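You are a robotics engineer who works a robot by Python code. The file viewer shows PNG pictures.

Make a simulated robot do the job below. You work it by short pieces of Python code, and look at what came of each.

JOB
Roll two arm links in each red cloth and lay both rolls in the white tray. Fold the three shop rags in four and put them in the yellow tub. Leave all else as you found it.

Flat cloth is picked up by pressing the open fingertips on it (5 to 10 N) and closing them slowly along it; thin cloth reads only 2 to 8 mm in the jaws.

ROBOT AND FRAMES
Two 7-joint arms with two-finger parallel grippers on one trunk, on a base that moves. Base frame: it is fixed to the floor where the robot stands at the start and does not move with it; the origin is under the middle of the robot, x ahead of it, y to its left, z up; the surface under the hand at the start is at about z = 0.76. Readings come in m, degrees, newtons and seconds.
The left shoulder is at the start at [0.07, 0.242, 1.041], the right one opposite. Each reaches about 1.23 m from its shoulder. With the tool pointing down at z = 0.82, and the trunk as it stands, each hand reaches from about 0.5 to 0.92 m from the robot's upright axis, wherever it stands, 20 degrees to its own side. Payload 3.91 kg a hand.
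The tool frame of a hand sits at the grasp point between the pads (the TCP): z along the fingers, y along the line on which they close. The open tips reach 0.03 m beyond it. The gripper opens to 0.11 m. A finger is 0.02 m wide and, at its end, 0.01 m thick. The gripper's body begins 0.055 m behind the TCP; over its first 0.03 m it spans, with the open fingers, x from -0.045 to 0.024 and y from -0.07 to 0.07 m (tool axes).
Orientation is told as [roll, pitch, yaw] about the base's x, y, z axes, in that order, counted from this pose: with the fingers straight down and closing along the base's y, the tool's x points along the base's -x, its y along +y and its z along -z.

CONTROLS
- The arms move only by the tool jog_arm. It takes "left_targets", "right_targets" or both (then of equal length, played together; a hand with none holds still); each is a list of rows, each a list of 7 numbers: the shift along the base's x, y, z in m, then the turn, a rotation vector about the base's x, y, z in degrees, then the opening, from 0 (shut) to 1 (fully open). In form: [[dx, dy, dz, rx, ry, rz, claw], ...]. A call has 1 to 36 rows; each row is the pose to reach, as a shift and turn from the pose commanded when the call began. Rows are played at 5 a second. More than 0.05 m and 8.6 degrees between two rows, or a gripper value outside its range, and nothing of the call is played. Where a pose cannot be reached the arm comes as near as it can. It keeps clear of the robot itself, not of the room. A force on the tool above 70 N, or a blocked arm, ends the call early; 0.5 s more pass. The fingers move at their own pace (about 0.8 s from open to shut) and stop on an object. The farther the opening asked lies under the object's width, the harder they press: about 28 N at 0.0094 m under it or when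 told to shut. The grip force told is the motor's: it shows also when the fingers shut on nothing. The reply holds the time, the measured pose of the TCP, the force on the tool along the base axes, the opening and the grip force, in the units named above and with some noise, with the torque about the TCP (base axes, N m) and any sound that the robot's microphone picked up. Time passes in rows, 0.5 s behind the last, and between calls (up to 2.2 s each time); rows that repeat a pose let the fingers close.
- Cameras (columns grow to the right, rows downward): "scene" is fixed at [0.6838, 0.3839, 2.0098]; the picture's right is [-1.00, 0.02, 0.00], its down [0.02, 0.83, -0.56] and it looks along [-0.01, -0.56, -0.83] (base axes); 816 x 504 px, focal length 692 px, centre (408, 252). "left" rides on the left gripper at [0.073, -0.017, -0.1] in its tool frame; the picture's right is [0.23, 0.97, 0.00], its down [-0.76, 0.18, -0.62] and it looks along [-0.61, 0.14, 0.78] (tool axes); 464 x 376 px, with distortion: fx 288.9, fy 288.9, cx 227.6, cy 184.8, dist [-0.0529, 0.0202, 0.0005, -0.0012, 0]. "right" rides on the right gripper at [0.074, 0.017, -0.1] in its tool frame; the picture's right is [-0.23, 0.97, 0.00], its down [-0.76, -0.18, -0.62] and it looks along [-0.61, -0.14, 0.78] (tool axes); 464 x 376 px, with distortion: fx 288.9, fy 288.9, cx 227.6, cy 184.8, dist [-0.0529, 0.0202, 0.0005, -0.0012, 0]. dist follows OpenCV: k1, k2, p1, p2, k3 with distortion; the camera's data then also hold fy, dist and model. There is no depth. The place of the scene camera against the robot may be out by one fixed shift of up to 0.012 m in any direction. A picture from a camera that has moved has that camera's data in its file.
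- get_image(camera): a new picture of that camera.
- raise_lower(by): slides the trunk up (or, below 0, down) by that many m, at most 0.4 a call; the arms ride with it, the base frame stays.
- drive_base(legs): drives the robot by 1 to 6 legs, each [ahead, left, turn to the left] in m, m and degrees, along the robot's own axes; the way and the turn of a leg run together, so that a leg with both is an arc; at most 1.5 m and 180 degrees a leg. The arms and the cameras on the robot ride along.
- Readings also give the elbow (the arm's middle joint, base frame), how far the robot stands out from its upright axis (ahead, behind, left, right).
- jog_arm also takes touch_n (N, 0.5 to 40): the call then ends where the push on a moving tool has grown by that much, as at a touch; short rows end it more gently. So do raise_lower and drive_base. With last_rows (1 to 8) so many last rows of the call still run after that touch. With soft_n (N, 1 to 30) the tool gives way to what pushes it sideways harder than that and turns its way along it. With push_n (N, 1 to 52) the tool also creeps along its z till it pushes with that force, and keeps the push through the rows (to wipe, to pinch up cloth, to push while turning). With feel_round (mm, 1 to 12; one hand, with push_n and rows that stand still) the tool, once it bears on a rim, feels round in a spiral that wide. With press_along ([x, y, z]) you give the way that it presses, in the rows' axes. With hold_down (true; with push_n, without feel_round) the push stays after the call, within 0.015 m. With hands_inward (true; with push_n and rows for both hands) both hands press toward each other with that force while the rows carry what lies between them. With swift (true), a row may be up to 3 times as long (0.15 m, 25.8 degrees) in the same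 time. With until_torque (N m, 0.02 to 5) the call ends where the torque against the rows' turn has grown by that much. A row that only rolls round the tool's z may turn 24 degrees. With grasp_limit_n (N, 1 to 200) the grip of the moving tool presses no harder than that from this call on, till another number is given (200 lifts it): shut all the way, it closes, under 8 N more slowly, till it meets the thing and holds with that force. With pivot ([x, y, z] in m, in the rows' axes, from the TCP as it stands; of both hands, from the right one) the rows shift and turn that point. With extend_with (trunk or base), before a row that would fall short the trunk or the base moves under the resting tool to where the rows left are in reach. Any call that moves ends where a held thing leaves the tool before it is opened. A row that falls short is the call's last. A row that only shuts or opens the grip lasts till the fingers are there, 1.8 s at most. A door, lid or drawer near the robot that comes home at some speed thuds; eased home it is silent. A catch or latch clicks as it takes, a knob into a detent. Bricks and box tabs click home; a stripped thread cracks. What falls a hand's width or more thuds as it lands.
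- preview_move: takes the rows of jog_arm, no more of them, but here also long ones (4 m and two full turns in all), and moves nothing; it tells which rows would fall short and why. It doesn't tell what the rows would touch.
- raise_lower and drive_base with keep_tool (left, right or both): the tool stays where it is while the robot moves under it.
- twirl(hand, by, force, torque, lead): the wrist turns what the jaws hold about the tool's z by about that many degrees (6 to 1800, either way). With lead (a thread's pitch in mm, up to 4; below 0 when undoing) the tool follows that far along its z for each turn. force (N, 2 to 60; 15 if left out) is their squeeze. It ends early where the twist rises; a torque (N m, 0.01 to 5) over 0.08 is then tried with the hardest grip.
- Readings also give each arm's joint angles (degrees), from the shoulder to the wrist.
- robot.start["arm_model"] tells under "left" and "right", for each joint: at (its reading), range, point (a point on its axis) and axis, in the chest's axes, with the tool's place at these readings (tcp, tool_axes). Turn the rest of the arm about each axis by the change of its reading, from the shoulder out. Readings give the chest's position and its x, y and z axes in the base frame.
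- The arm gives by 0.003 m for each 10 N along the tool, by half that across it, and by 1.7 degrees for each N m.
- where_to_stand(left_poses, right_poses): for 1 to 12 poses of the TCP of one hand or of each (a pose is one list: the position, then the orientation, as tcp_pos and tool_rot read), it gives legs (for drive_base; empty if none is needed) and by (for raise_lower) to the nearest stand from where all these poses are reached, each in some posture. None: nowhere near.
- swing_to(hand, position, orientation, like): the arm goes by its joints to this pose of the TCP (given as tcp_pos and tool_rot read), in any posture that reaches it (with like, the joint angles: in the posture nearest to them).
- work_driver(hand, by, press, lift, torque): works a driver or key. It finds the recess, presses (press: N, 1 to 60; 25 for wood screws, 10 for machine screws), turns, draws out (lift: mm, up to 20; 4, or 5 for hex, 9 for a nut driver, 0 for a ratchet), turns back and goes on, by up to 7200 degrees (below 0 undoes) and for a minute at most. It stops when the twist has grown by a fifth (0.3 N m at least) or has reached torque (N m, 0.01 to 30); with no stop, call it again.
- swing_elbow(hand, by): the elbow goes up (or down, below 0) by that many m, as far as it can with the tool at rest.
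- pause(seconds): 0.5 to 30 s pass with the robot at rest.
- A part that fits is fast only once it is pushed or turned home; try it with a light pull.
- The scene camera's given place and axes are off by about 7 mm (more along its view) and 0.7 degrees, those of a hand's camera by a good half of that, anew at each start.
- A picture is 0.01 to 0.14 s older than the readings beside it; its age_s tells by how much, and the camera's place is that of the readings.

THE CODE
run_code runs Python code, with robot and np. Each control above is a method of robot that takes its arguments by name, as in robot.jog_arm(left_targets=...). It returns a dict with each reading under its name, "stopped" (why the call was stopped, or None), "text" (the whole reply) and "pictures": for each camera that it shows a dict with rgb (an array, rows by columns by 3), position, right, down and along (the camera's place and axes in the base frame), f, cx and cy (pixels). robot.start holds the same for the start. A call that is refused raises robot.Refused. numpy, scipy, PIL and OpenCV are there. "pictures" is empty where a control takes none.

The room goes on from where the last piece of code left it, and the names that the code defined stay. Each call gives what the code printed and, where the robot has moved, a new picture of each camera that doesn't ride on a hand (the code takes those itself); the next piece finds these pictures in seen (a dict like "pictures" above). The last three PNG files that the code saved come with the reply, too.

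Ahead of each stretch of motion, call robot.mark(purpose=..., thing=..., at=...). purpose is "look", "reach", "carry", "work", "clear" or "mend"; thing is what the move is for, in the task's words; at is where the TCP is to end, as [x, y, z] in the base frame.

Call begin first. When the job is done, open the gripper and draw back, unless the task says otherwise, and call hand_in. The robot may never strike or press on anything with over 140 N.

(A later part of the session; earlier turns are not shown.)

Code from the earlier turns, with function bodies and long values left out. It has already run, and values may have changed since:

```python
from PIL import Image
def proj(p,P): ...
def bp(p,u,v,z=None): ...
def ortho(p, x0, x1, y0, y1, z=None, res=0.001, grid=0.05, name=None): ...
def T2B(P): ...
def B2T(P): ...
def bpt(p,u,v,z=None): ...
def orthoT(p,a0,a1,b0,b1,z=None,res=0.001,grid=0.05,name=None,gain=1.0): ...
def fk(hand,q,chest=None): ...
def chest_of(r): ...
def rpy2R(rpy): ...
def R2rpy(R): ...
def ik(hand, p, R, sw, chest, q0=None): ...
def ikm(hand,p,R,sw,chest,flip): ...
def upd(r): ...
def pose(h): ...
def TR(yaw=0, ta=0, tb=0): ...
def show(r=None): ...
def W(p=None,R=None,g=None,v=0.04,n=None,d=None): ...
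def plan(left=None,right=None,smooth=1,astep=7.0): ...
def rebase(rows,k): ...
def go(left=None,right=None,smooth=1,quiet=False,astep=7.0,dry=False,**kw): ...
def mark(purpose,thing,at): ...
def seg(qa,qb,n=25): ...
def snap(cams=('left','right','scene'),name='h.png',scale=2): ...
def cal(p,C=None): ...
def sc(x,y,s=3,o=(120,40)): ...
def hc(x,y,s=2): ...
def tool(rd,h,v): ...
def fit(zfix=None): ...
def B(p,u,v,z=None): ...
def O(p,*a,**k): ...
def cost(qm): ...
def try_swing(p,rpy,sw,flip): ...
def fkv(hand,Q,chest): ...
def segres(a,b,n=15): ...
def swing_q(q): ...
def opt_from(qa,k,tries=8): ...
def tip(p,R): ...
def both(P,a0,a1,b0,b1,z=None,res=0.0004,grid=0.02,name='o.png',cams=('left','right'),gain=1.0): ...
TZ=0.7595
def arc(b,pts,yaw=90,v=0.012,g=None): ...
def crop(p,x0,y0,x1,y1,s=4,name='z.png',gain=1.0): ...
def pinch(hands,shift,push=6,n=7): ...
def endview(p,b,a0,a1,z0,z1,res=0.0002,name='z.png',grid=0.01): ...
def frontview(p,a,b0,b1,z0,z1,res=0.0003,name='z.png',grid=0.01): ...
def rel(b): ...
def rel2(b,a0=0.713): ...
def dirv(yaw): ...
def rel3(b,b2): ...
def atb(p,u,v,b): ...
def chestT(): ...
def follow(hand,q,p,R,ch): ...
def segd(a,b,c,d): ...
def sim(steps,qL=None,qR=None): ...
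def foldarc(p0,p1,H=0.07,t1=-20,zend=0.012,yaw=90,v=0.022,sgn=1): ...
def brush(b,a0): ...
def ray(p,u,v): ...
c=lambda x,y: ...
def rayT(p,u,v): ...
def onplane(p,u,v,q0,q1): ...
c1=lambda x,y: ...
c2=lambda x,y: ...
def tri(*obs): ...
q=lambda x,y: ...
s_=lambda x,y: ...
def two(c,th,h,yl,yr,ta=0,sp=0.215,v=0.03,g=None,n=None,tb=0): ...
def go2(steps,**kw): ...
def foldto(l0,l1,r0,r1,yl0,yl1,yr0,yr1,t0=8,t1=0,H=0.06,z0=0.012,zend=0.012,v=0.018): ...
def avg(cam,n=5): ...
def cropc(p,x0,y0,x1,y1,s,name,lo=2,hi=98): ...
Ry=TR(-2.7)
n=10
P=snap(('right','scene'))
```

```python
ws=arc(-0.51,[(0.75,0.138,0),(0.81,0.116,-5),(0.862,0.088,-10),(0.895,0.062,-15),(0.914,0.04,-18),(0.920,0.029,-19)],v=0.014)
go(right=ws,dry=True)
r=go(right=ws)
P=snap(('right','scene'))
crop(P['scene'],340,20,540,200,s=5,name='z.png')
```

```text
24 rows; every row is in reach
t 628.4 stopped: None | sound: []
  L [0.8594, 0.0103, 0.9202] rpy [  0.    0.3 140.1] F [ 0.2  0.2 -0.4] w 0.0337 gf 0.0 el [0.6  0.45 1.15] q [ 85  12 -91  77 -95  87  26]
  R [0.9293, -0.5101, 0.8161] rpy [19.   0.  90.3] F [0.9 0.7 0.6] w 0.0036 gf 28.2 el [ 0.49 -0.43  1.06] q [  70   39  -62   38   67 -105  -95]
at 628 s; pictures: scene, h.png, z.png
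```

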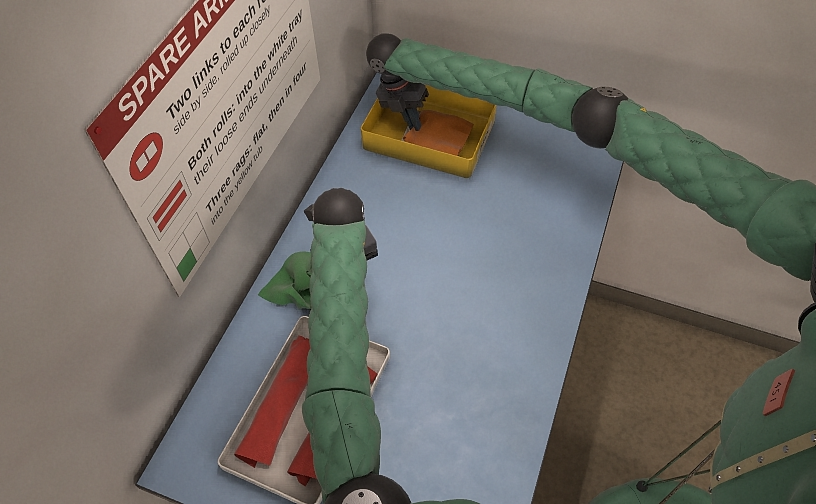

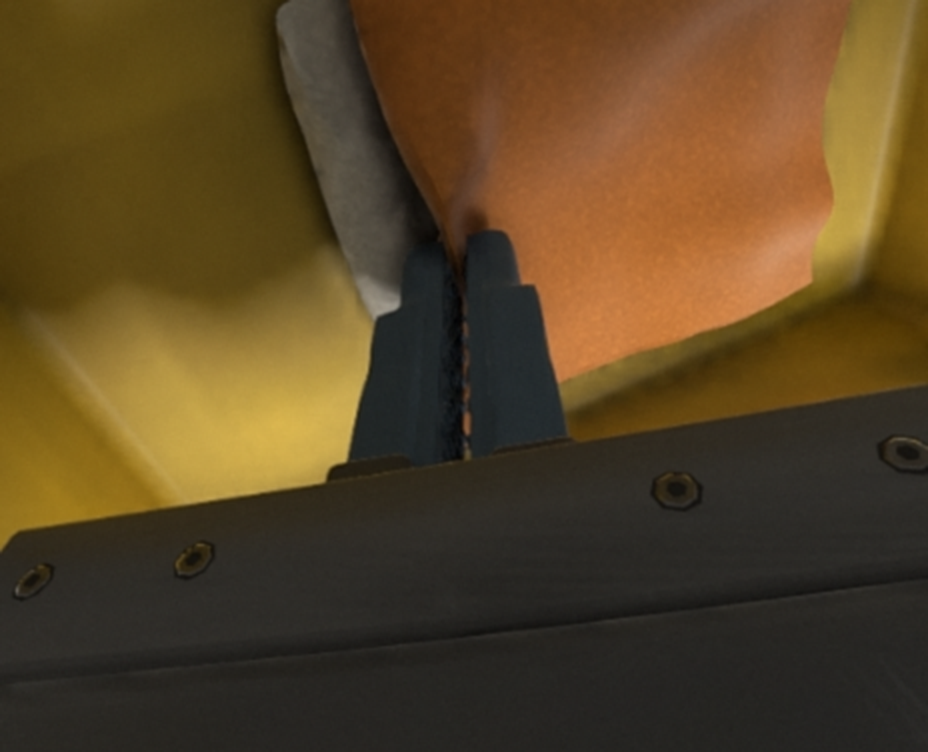

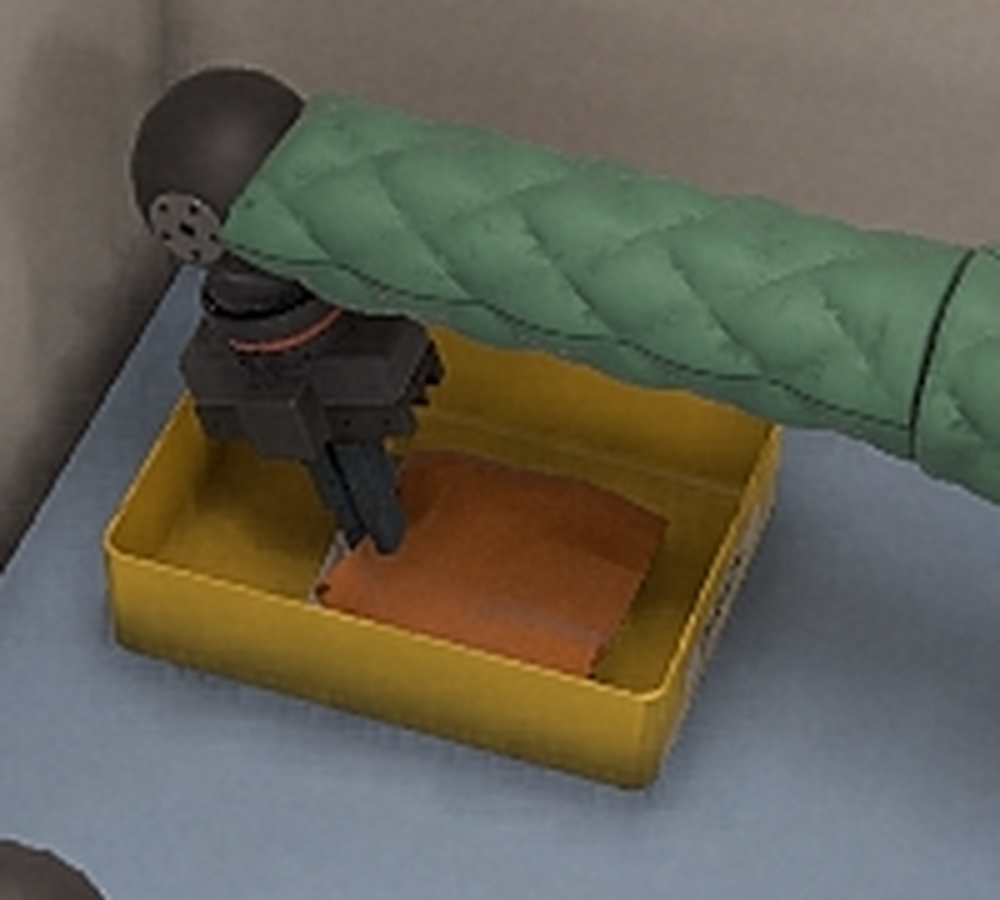

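```python
mark('clear','orange rag in the tub',[0.91,-0.515,0.89])
R=TR(90,-18); R2=TR(90,-10); R3=TR(90,0)
r=go(right=[W(tip([0.921,-0.51,TZ+0.031],R),R,g=0.03,n=4),W(tip([0.933,-0.51,TZ+0.038],R2),R2,v=0.008),W(tip([0.933,-0.515,TZ+0.065],R3),R3,v=0.012),W(tip([0.90,-0.53,TZ+0.11],R3),R3,v=0.02)])
P=snap(('right','scene'))
crop(P['scene'],340,20,540,200,s=5,name='z.png')
O(P['right'],0.74,1.04,-0.64,-0.40,z=TZ+0.018,res=0.0004,grid=0.02,name='o.png')
```

```text
t 631.2 stopped: None | sound: []
  L [0.8595, 0.0106, 0.9201] rpy [  0.    0.3 140.1] F [ 0.1  0.1 -0.4] w 0.0337 gf 0.1 el [0.6  0.45 1.15] q [ 85  12 -91  77 -95  87  25]
  R [0.9007, -0.5306, 0.8995] rpy [-0.2 -0.2 90. ] F [0.8 0.7 0.1] w 0.0297 gf 0.0 el [ 0.39 -0.53  1.07] q [ 66  54 -56  64  71 -95 -86]
at 631 s; pictures: scene, h.png, z.png, o.png
```

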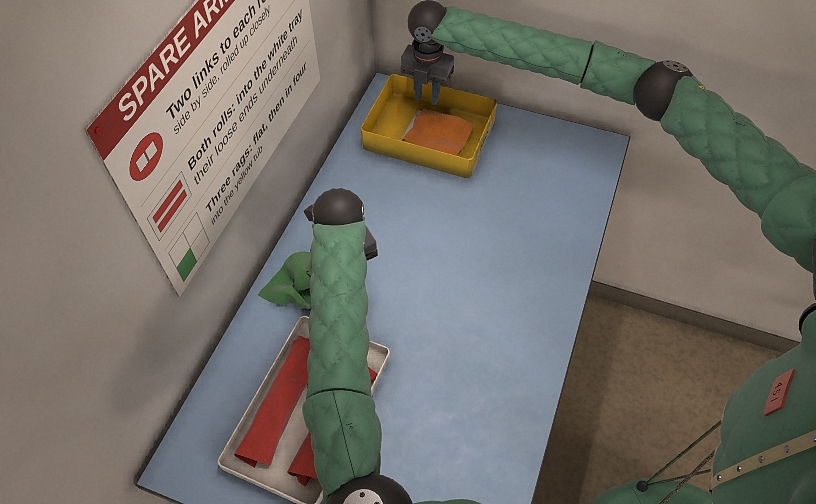

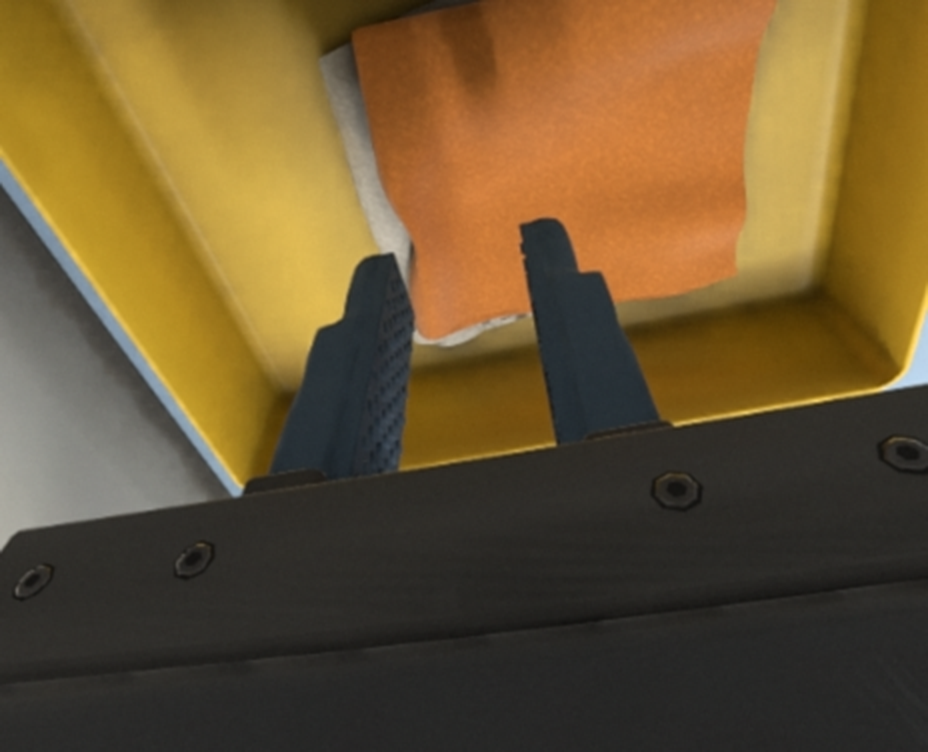

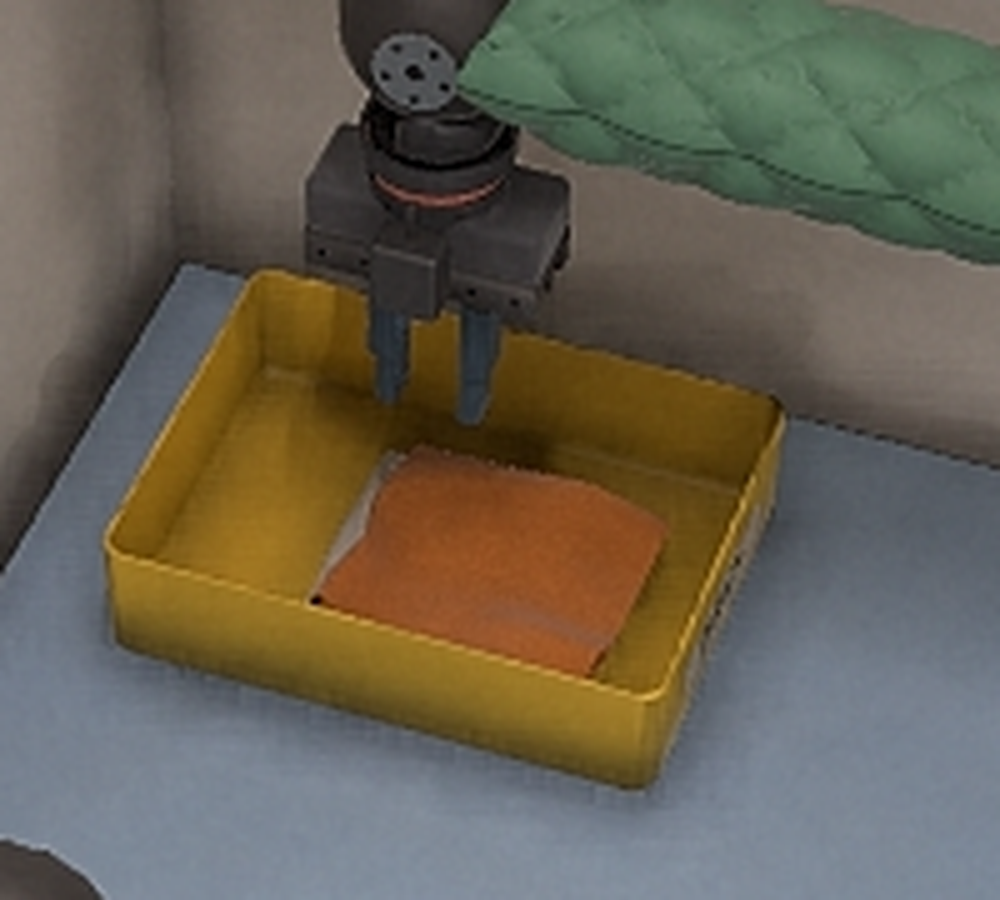

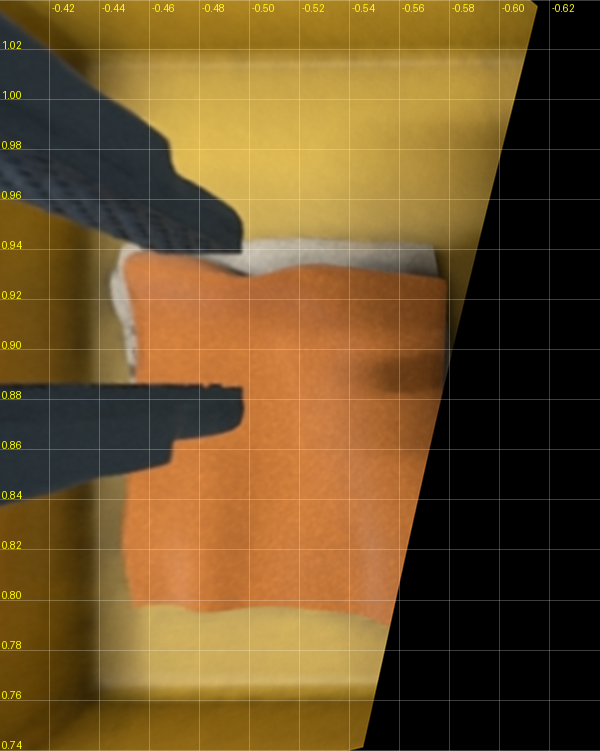

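```python
PL140=avg('left')
sim([(([0.72,0.16,0.90],TR(100)),([0.87,-0.32,0.91],TR(45))),(None,([0.875,-0.10,0.875],TR(0)))])
mark('reach','green rag: near-right corner',[0.885,-0.09,0.80])
r=go(left=[W([0.83,0.04,0.915],TR(132)),W([0.78,0.10,0.91],TR(118)),W([0.72,0.16,0.90],TR(100))],right=[W([0.885,-0.47,0.915],TR(80),v=0.03),W([0.87,-0.28,0.91],TR(40),v=0.04),W([0.872,-0.10,0.875],TR(0),v=0.035)])
QR=avg('right'); S=avg('scene',3)
Image.fromarray(QR['rgb']).resize((1392,1128),Image.LANCZOS).save('h.png')
P={'right':QR,'scene':S}
both(P,0.83,1.10,-0.15,0.09,z=TZ+0.015,res=0.0004,grid=0.02,name='o.png',gain=1.1,cams=('scene','right'))
```

```text
L [0.72 0.16 0.9 ] [ 84  32 -94 106 -96  85  -6] el [0.55 0.63 1.14] | R [ 0.87 -0.32  0.91] [  61   49  -54   83   69 -100  -19] el [ 0.41 -0.5   1.02] minb -0.532 | d 0.503
L [0.72 0.16 0.9 ] [ 84  32 -94 106 -96  85  -6] el [0.55 0.63 1.14] | R [ 0.875 -0.1    0.875] [  58   34  -53   86   62 -104   40] el [ 0.48 -0.39  0.96] minb -0.495 | d 0.303
t 634.9 stopped: None | sound: []
  L [0.7202, 0.16, 0.9001] rpy [  0.    0.1 100. ] F [ 0.3  0.  -0.4] w 0.0337 gf 0.1 el [0.54 0.63 1.15] q [ 85  32 -94 107 -96  85  -5]
  R [0.8714, -0.0994, 0.8752] rpy [ 0.   0.1 -0.3] F [0.5 1.1 0.3] w 0.0297 gf 0.1 el [ 0.47 -0.39  0.96] q [  58   35  -53   88   62 -104   41]
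at 635 s; pictures: scene, h.png, o.png
```

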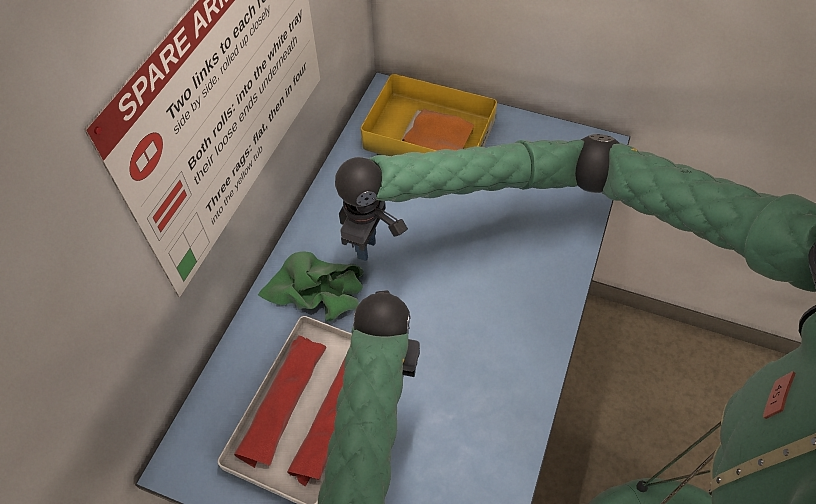

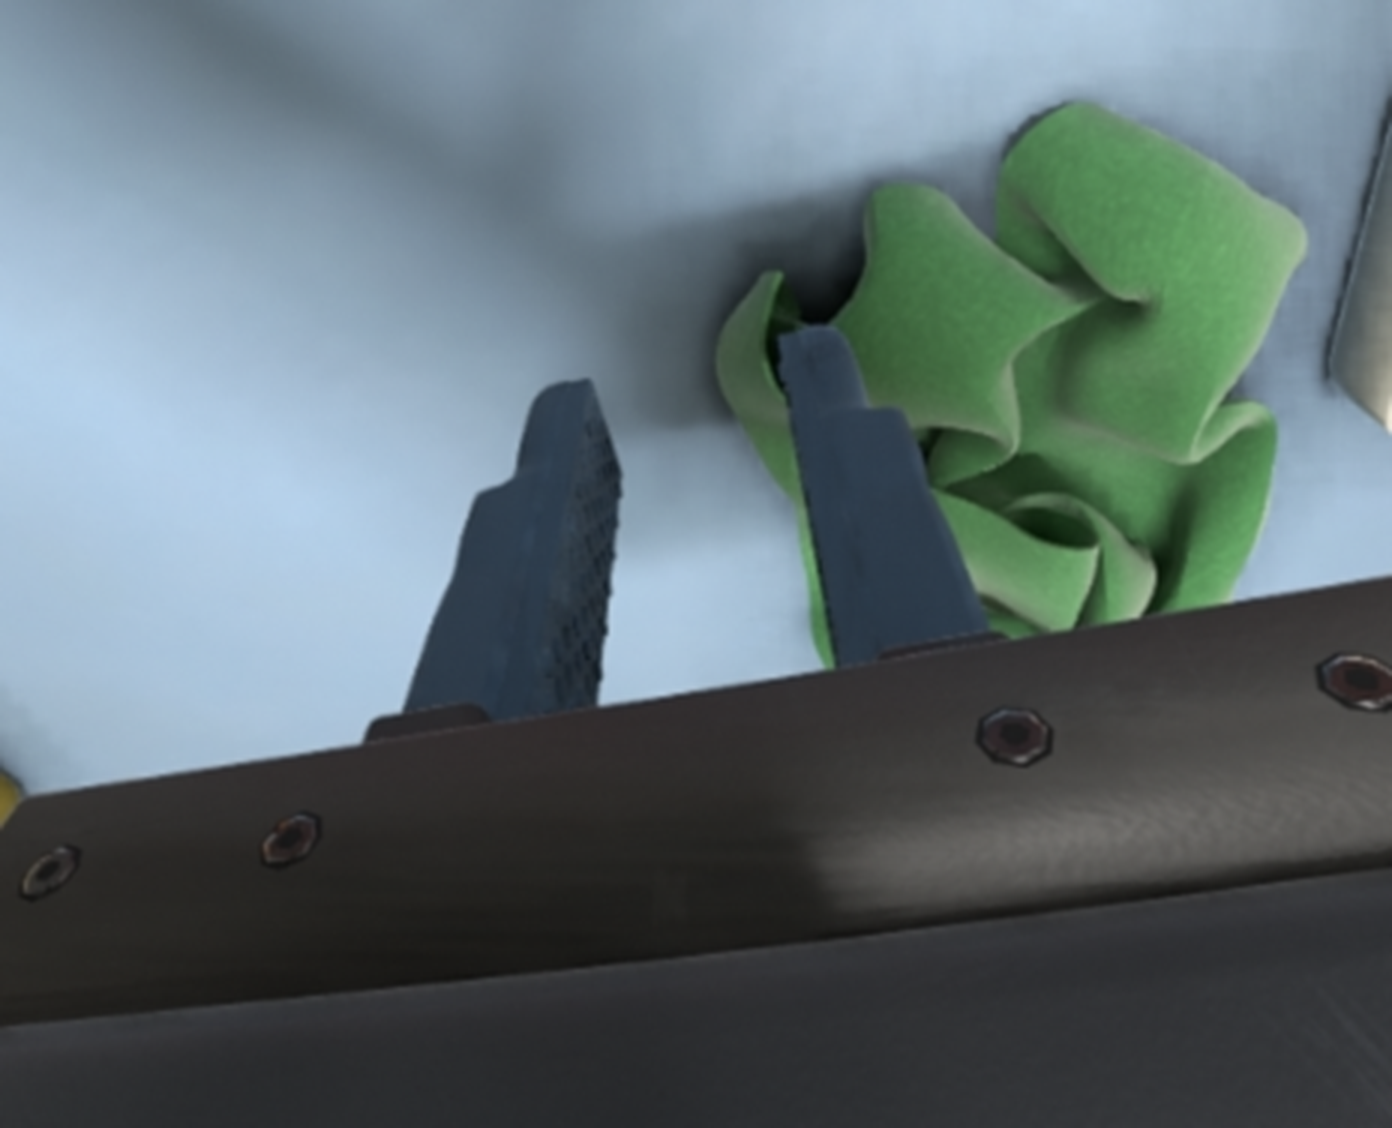

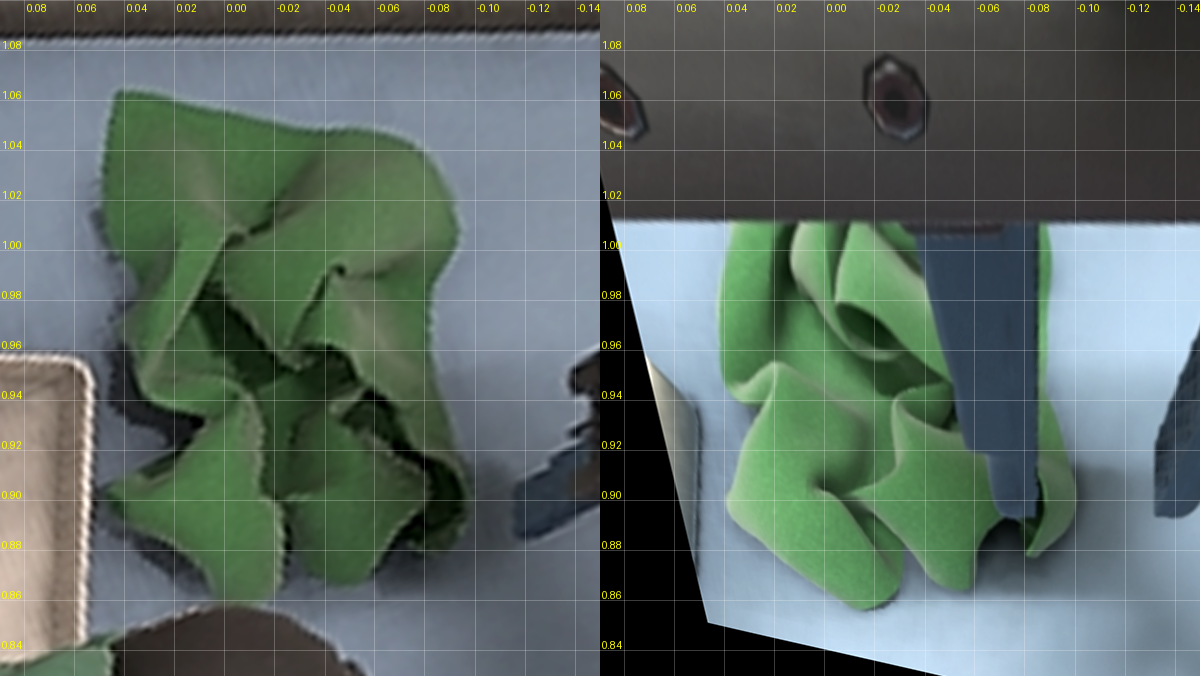

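```python
crop(QR,225,60,345,200,s=8,name='z.png',gain=1.2)
crop(S,250,240,375,330,s=10,name='z2.png',gain=1.6)
print(tri((QR,(778+.5)/3-.5,(272+.5)/3-.5),(PL140,*hc(670,22))))
print('FL',B(S,258.5,294.5,TZ+0.002))
```

```text
(array([ 0.875, -0.081,  0.023]), np.float64(0.0002))
FL [1.067 0.037 0.761]
at 635 s; pictures: z.png, z2.png
```

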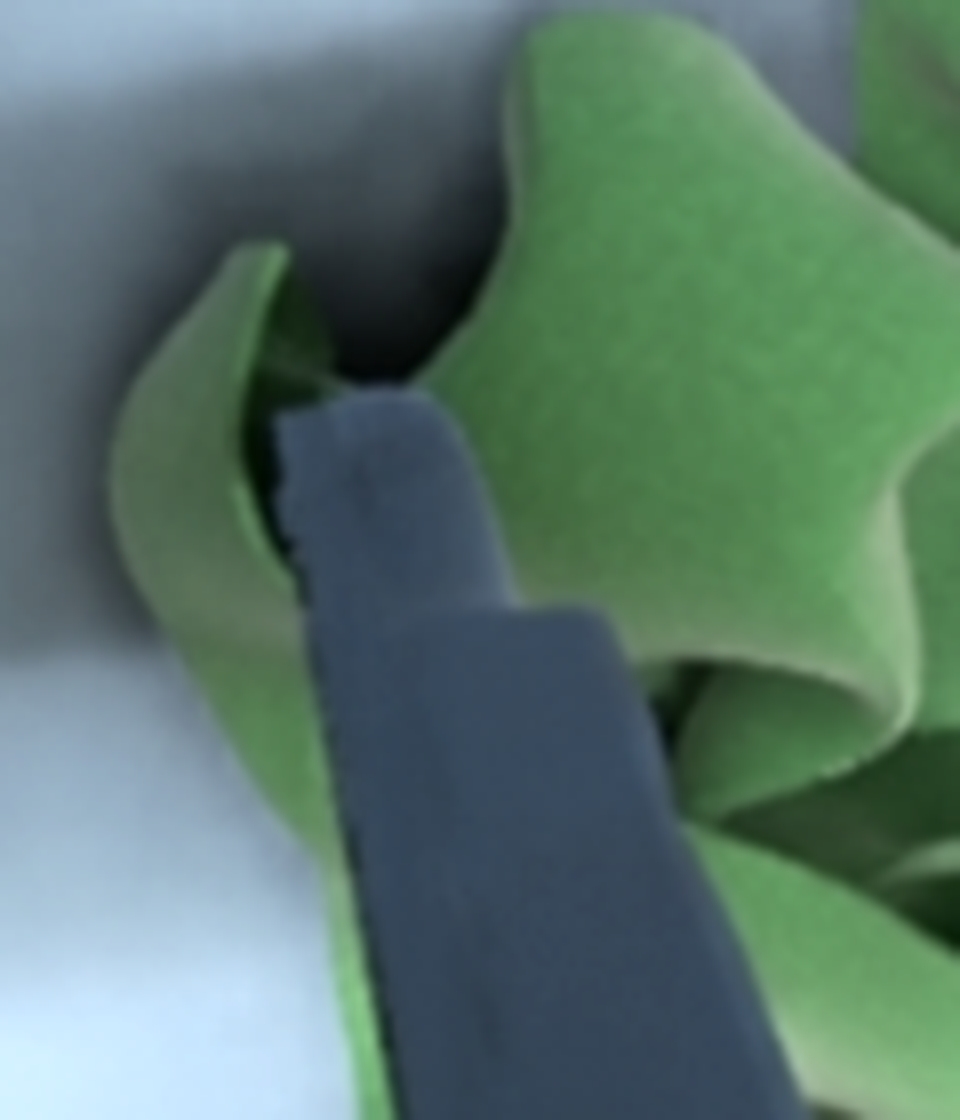

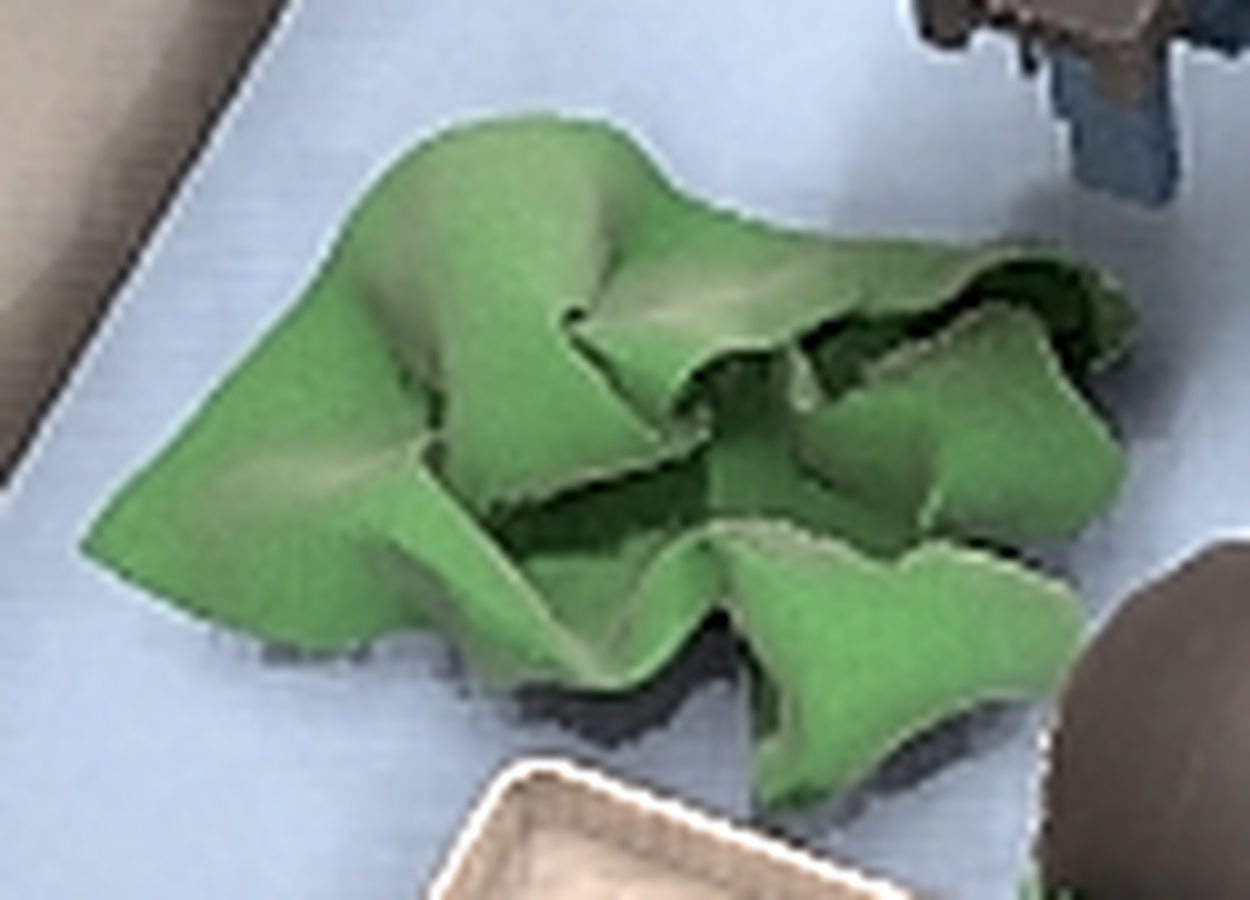

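```python
Rp=TR(0,20)
sim([(None,(tip([1.045,0.014,TZ+0.05],Rp),Rp)),(None,(tip([1.05,0.014,TZ+0.007],Rp),Rp))])
mark('reach','green rag: far-left corner',[1.04,0.014,0.795])
r=go(right=[W([0.96,-0.035,0.885],TR(0,11),v=0.03),W(tip([1.043,0.013,TZ+0.05],Rp),Rp,g=0.044,v=0.025)])
QR=avg('right')
Image.fromarray(QR['rgb']).resize((928,752),Image.LANCZOS).save('h.png')
O(QR,0.98,1.12,-0.06,0.08,z=TZ+0.002,res=0.0002,grid=0.01,name='o.png',gain=1.1)
```

```text
L [0.713 0.162 0.907] [ 85  32 -94 107 -96  85  -5] el [0.55 0.63 1.14] | R [1.035 0.014 0.838] [ 63  19 -58  64  46 -81  36] el [ 0.55 -0.25  0.97] minb -0.382 | d 0.263
L [0.713 0.162 0.907] [ 85  32 -94 107 -96  85  -5] el [0.55 0.63 1.14] | R [1.04  0.014 0.795] [ 62  17 -59  60  45 -78  35] el [ 0.54 -0.24  0.96] minb -0.248 | d 0.261
t 637.2 stopped: None | sound: []
  L [0.7202, 0.1609, 0.9002] rpy [  0.    0.1 100. ] F [ 0.1 -0.2 -0.4] w 0.0337 gf 0.1 el [0.54 0.63 1.15] q [ 85  32 -94 107 -96  85  -5]
  R [1.0328, 0.014, 0.8383] rpy [ -0.  -19.8   0.2] F [0.4 0.8 0.3] w 0.0436 gf 0.1 el [ 0.54 -0.26  0.97] q [ 63  20 -58  67  45 -82  37]
at 637 s; pictures: scene, h.png, o.png
```

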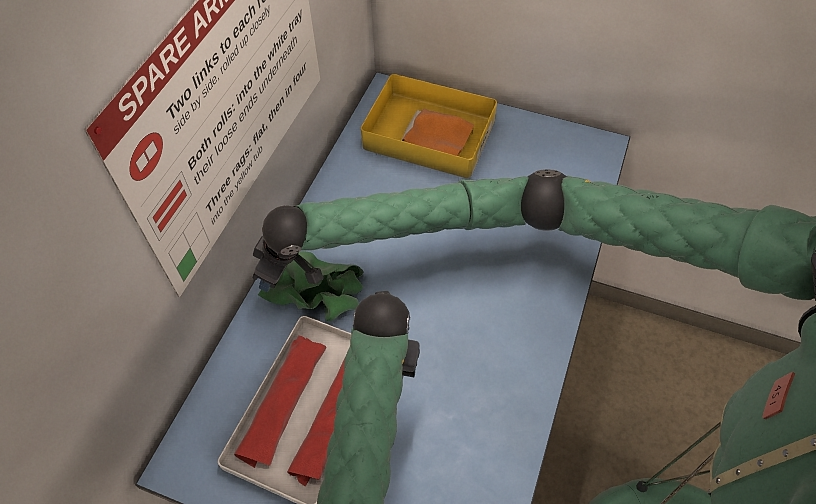

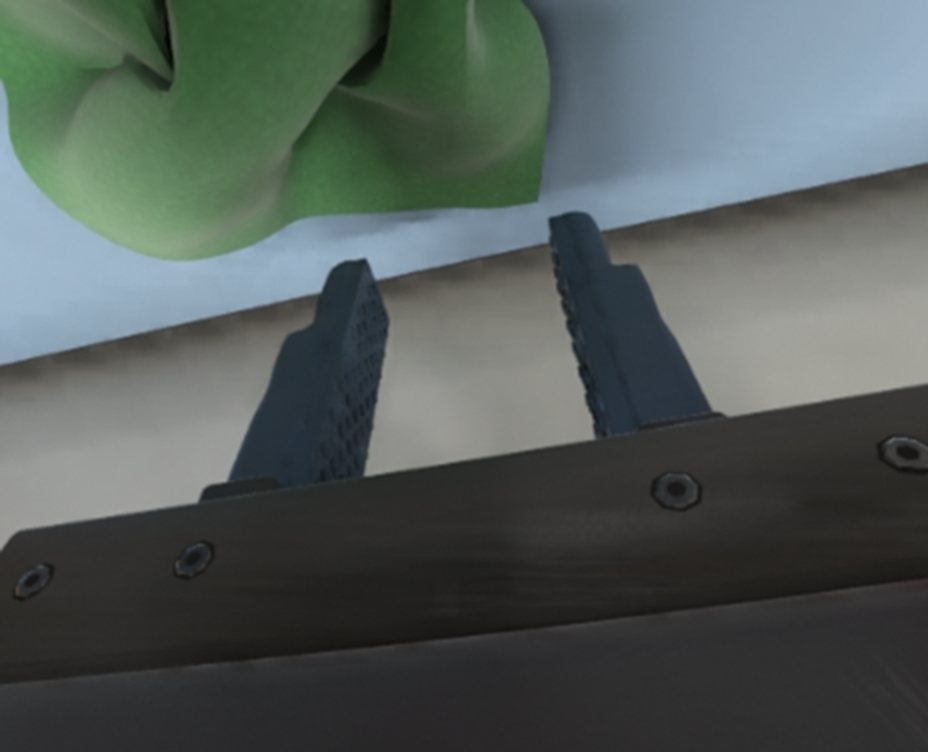

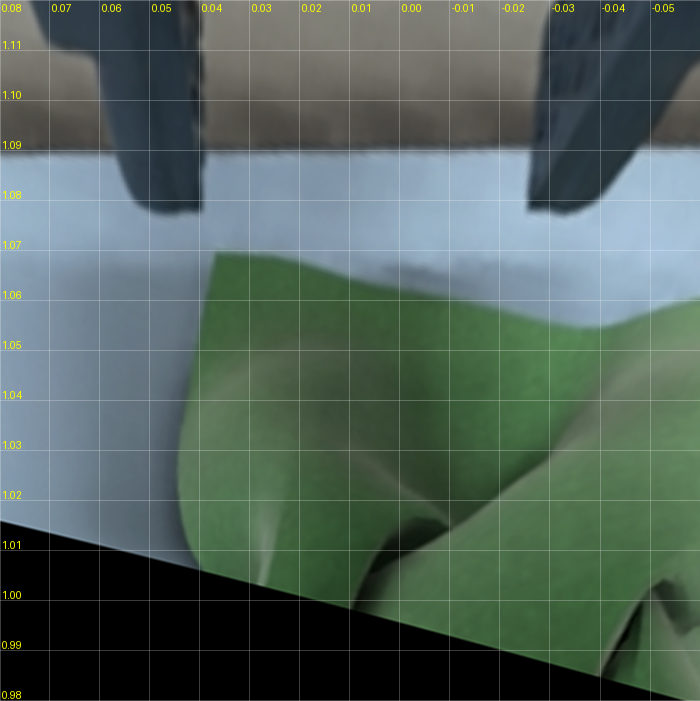

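```python
r=go(right=[W(tip([1.054,0.012,TZ+0.02],Rp),Rp,v=0.012),W(tip([1.054,0.012,TZ+0.0085],Rp),Rp,v=0.005)],quiet=True); show()
mark('work','green rag: pinch the corner',[1.045,0.012,0.794])
r=go(right=[W(n=4),W(d=[0,0.003,0],g=0.0,n=10),W(n=2)],smooth=0,push_n=7,grasp_limit_n=25)
P=snap(('right',))
```

```text
t 639.5 stopped: None | sound: []
  L [0.7203, 0.1609, 0.9001] rpy [  0.    0.1 100. ] F [ 0.1 -0.1 -0.4] w 0.0337 gf 0.0 el [0.54 0.63 1.15] q [ 85  32 -94 107 -96  85  -5]
  R [1.0436, 0.0113, 0.7961] rpy [  0.1 -20.2   0.1] F [0.5 0.9 0.4] w 0.0436 gf 0.0 el [ 0.54 -0.25  0.96] q [ 62  18 -59  62  45 -78  36]
t 649.3 stopped: None | sound: []
  L [0.72, 0.1608, 0.9003] rpy [  0.    0.1 100. ] F [ 0.2 -0.1 -0.4] w 0.0337 gf 0.1 el [0.55 0.63 1.15] q [ 85  32 -94 107 -96  85  -5]
  R [1.0461, 0.0139, 0.7938] rpy [ -0.2 -20.1   0.1] F [ 0.8 -0.7  8. ] w 0.0023 gf 28.1 el [ 0.54 -0.24  0.96] q [ 62  18 -59  61  44 -78  35]
at 649 s; pictures: scene, h.png
```

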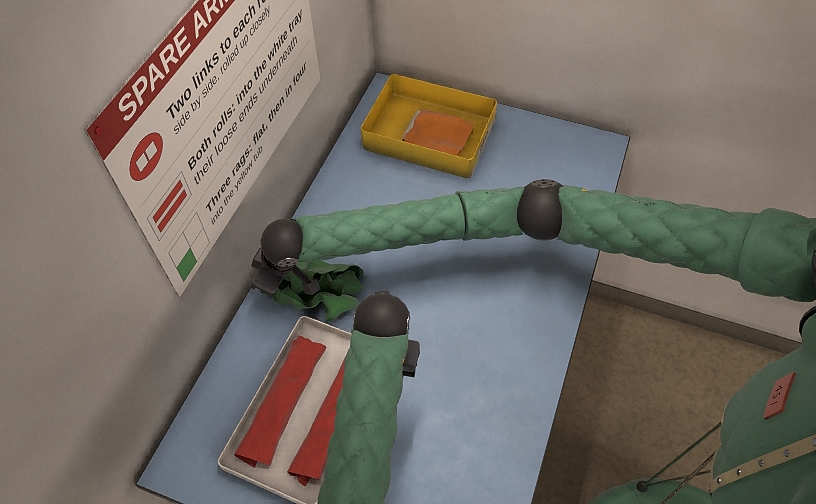

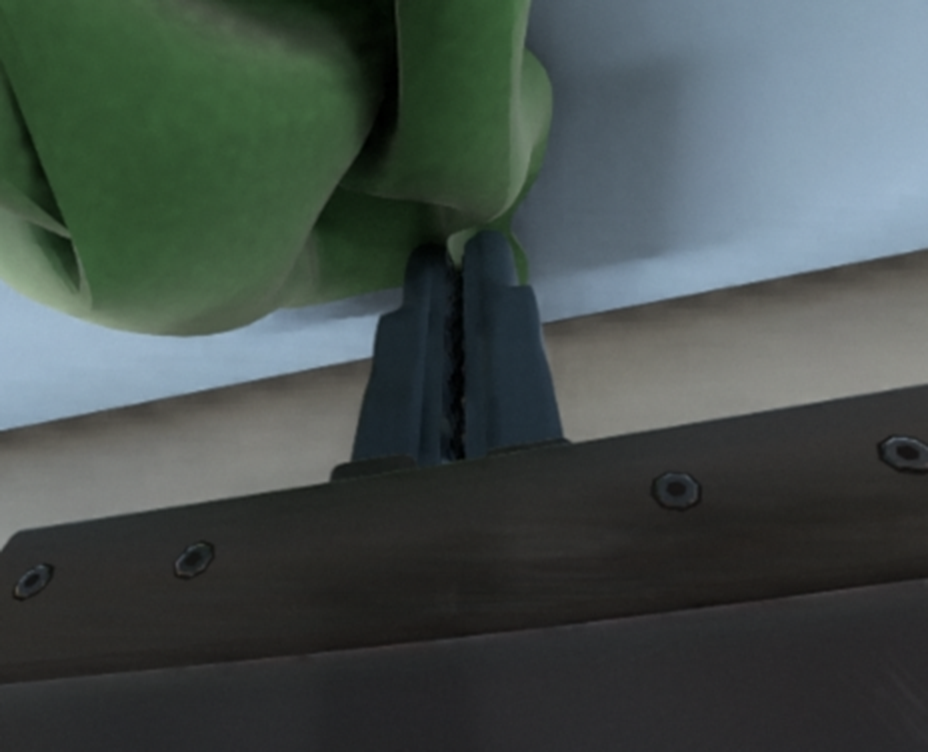

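```python
def Wt(a,b,h,yaw,ta=0,tb=0,**k):
    R=TR(yaw,ta,tb); return W(tip([a,b,TZ+h],R),R,**k)
up=[Wt(1.048,0.012,0.04,0,20,v=0.012),Wt(1.0,-0.015,0.14,-12,22,v=0.025),Wt(0.89,-0.04,0.26,-35,27,v=0.03),Wt(0.73,-0.05,0.335,-65,33,v=0.03),Wt(0.60,-0.05,0.35,-85,36,v=0.025)]
down=[Wt(0.62,-0.075,0.30,-88,32),Wt(0.68,-0.14,0.21,-90,24),Wt(0.75,-0.21,0.12,-90,14),Wt(0.81,-0.27,0.04,-90,5),Wt(0.84,-0.30,0.012,-90,0)]
sim([(([0.72,0.23,0.90],TR(95)),(w['p'],w['R'])) for w in up+down])
go(right=up,dry=True)
```

```text
L [0.72 0.23 0.9 ] [ 85  38 -95 108 -96  84 -15] el [0.52 0.68 1.15] | R [1.038 0.012 0.828] [ 63  18 -58  63  45 -80  35] el [ 0.55 -0.25  0.97] minb -0.248 | d 0.318
L [0.72 0.23 0.9 ] [ 85  38 -95 108 -96  84 -15] el [0.52 0.68 1.15] | R [ 0.989 -0.015  0.927] [ 63  25 -53  78  46 -89  51] el [ 0.53 -0.31  0.98] minb -0.307 | d 0.315
L [0.72 0.23 0.9 ] [ 85  38 -95 108 -96  84 -15] el [0.52 0.68 1.15] | R [ 0.876 -0.04   1.046] [  60   31  -45  101   45 -102   80] el [ 0.5  -0.37  0.98] minb -0.367 | d 0.295
L [0.72 0.23 0.9 ] [ 85  38 -95 108 -96  84 -15] el [0.52 0.68 1.15] | R [ 0.714 -0.05   1.12 ] [  54   33  -33  125   44 -117  116] el [ 0.46 -0.39  0.94] minb -0.388 | d 0.282
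L [0.72 0.23 0.9 ] [ 85  38 -95 108 -96  84 -15] el [0.52 0.68 1.15] | R [ 0.582 -0.05   1.134] [  48   30  -26  141   44 -130  140] el [ 0.45 -0.36  0.9 ] minb -0.387 | d 0.315
L [0.72 0.23 0.9 ] [ 85  38 -95 108 -96  84 -15] el [0.52 0.68 1.15] | R [ 0.604 -0.075  1.085] [  42   33  -24  139   43 -125  139] el [ 0.4  -0.39  0.87] minb -0.389 | d 0.326
L [0.72 0.23 0.9 ] [ 85  38 -95 108 -96  84 -15] el [0.52 0.68 1.15] | R [ 0.668 -0.14   0.997] [  34   38  -21  128   44 -116  132] el [ 0.34 -0.43  0.85] minb -0.431 | d 0.374
L [0.72 0.23 0.9 ] [ 85  38 -95 108 -96  84 -15] el [0.52 0.68 1.15] | R [ 0.743 -0.21   0.909] [  32   40  -21  112   47 -110  123] el [ 0.33 -0.44  0.85] minb -0.444 | d 0.440
L [0.72 0.23 0.9 ] [ 85  38 -95 108 -96  84 -15] el [0.52 0.68 1.15] | R [ 0.807 -0.27   0.829] [  35   39  -24   95   47 -107  113] el [ 0.35 -0.44  0.86] minb -0.444 | d 0.505
L [0.72 0.23 0.9 ] [ 85  38 -95 108 -96  84 -15] el [0.52 0.68 1.15] | R [ 0.84  -0.3    0.802] [  39   38  -26   85   48 -107  108] el [ 0.37 -0.43  0.87] minb -0.433 | d 0.543
27 rows; every row is in reach
at 649 s; pictures: scene
```

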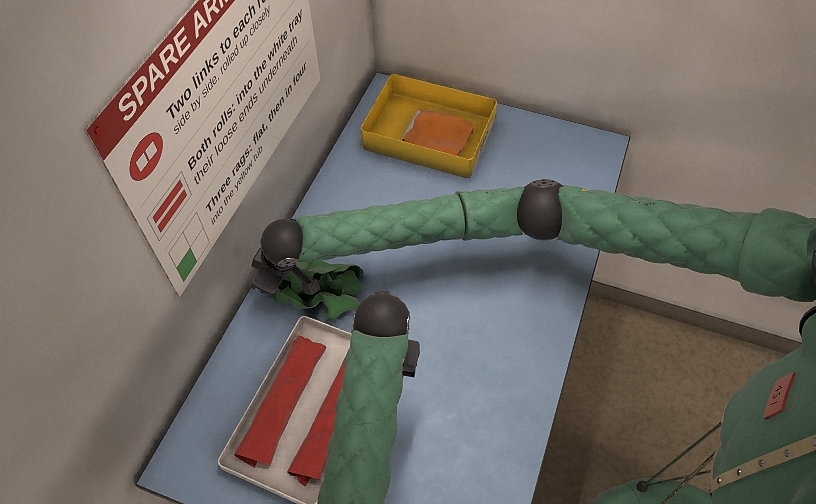

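```python
up=[Wt(1.048,0.012,0.04,0,20,v=0.012),Wt(1.0,-0.015,0.14,-12,22,3,v=0.025),Wt(0.89,-0.04,0.26,-35,28,8,v=0.03),Wt(0.75,-0.05,0.335,-65,36,14,v=0.03),Wt(0.63,-0.05,0.355,-85,42,18,v=0.025)]
sim([(None,(w['p'],w['R'])) for w in up])
go(right=up,dry=True)
mark('work','green rag: lift it by one corner so it falls open',[0.61,-0.06,1.135])
r=go(right=up,left=[W(),W([0.715,0.18,0.90]),W([0.70,0.23,0.89],TR(95))])
r=upd(robot.pause(seconds=0.6))
P=snap(('right','scene'))
crop(P['scene'],380,110,620,380,s=4,name='z.png',gain=1.3)
```

```text
L [0.713 0.163 0.908] [ 85  32 -94 107 -96  85  -5] el [0.55 0.63 1.14] | R [1.038 0.012 0.828] [ 63  18 -58  63  45 -80  35] el [ 0.55 -0.25  0.97] minb -0.248 | d 0.265
L [0.713 0.163 0.908] [ 85  32 -94 107 -96  85  -5] el [0.55 0.63 1.14] | R [ 0.989 -0.017  0.927] [ 62  25 -52  78  48 -88  50] el [ 0.53 -0.31  0.98] minb -0.311 | d 0.276
L [0.713 0.163 0.908] [ 85  32 -94 107 -96  85  -5] el [0.55 0.63 1.14] | R [ 0.876 -0.044  1.046] [ 58  33 -41 101  50 -96  78] el [ 0.48 -0.38  0.96] minb -0.379 | d 0.254
L [0.713 0.163 0.908] [ 85  32 -94 107 -96  85  -5] el [0.55 0.63 1.14] | R [ 0.733 -0.057  1.118] [  49   36  -27  124   52 -103  112] el [ 0.43 -0.41  0.92] minb -0.410 | d 0.223
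L [0.713 0.163 0.908] [ 85  32 -94 107 -96  85  -5] el [0.55 0.63 1.14] | R [ 0.611 -0.059  1.136] [  41   35  -17  140   53 -107  135] el [ 0.39 -0.41  0.88] minb -0.414 | d 0.247
26 rows; every row is in reach
t 655.6 stopped: None | sound: []
  L [0.6999, 0.2289, 0.8897] rpy [-0.2 -0.2 95. ] F [ 0.2  0.1 -0.5] w 0.0337 gf 0.1 el [0.51 0.69 1.14] q [ 84  40 -95 112 -98  84 -12]
  R [0.6106, -0.059, 1.132] rpy [ 44.1   9.6 -74.4] F [0.6 1.3 0.4] w 0.0023 gf 28.5 el [ 0.38 -0.46  0.92] q [  45   42  -23  141   56 -102  140]
at 657 s; pictures: scene, h.png, z.png
```

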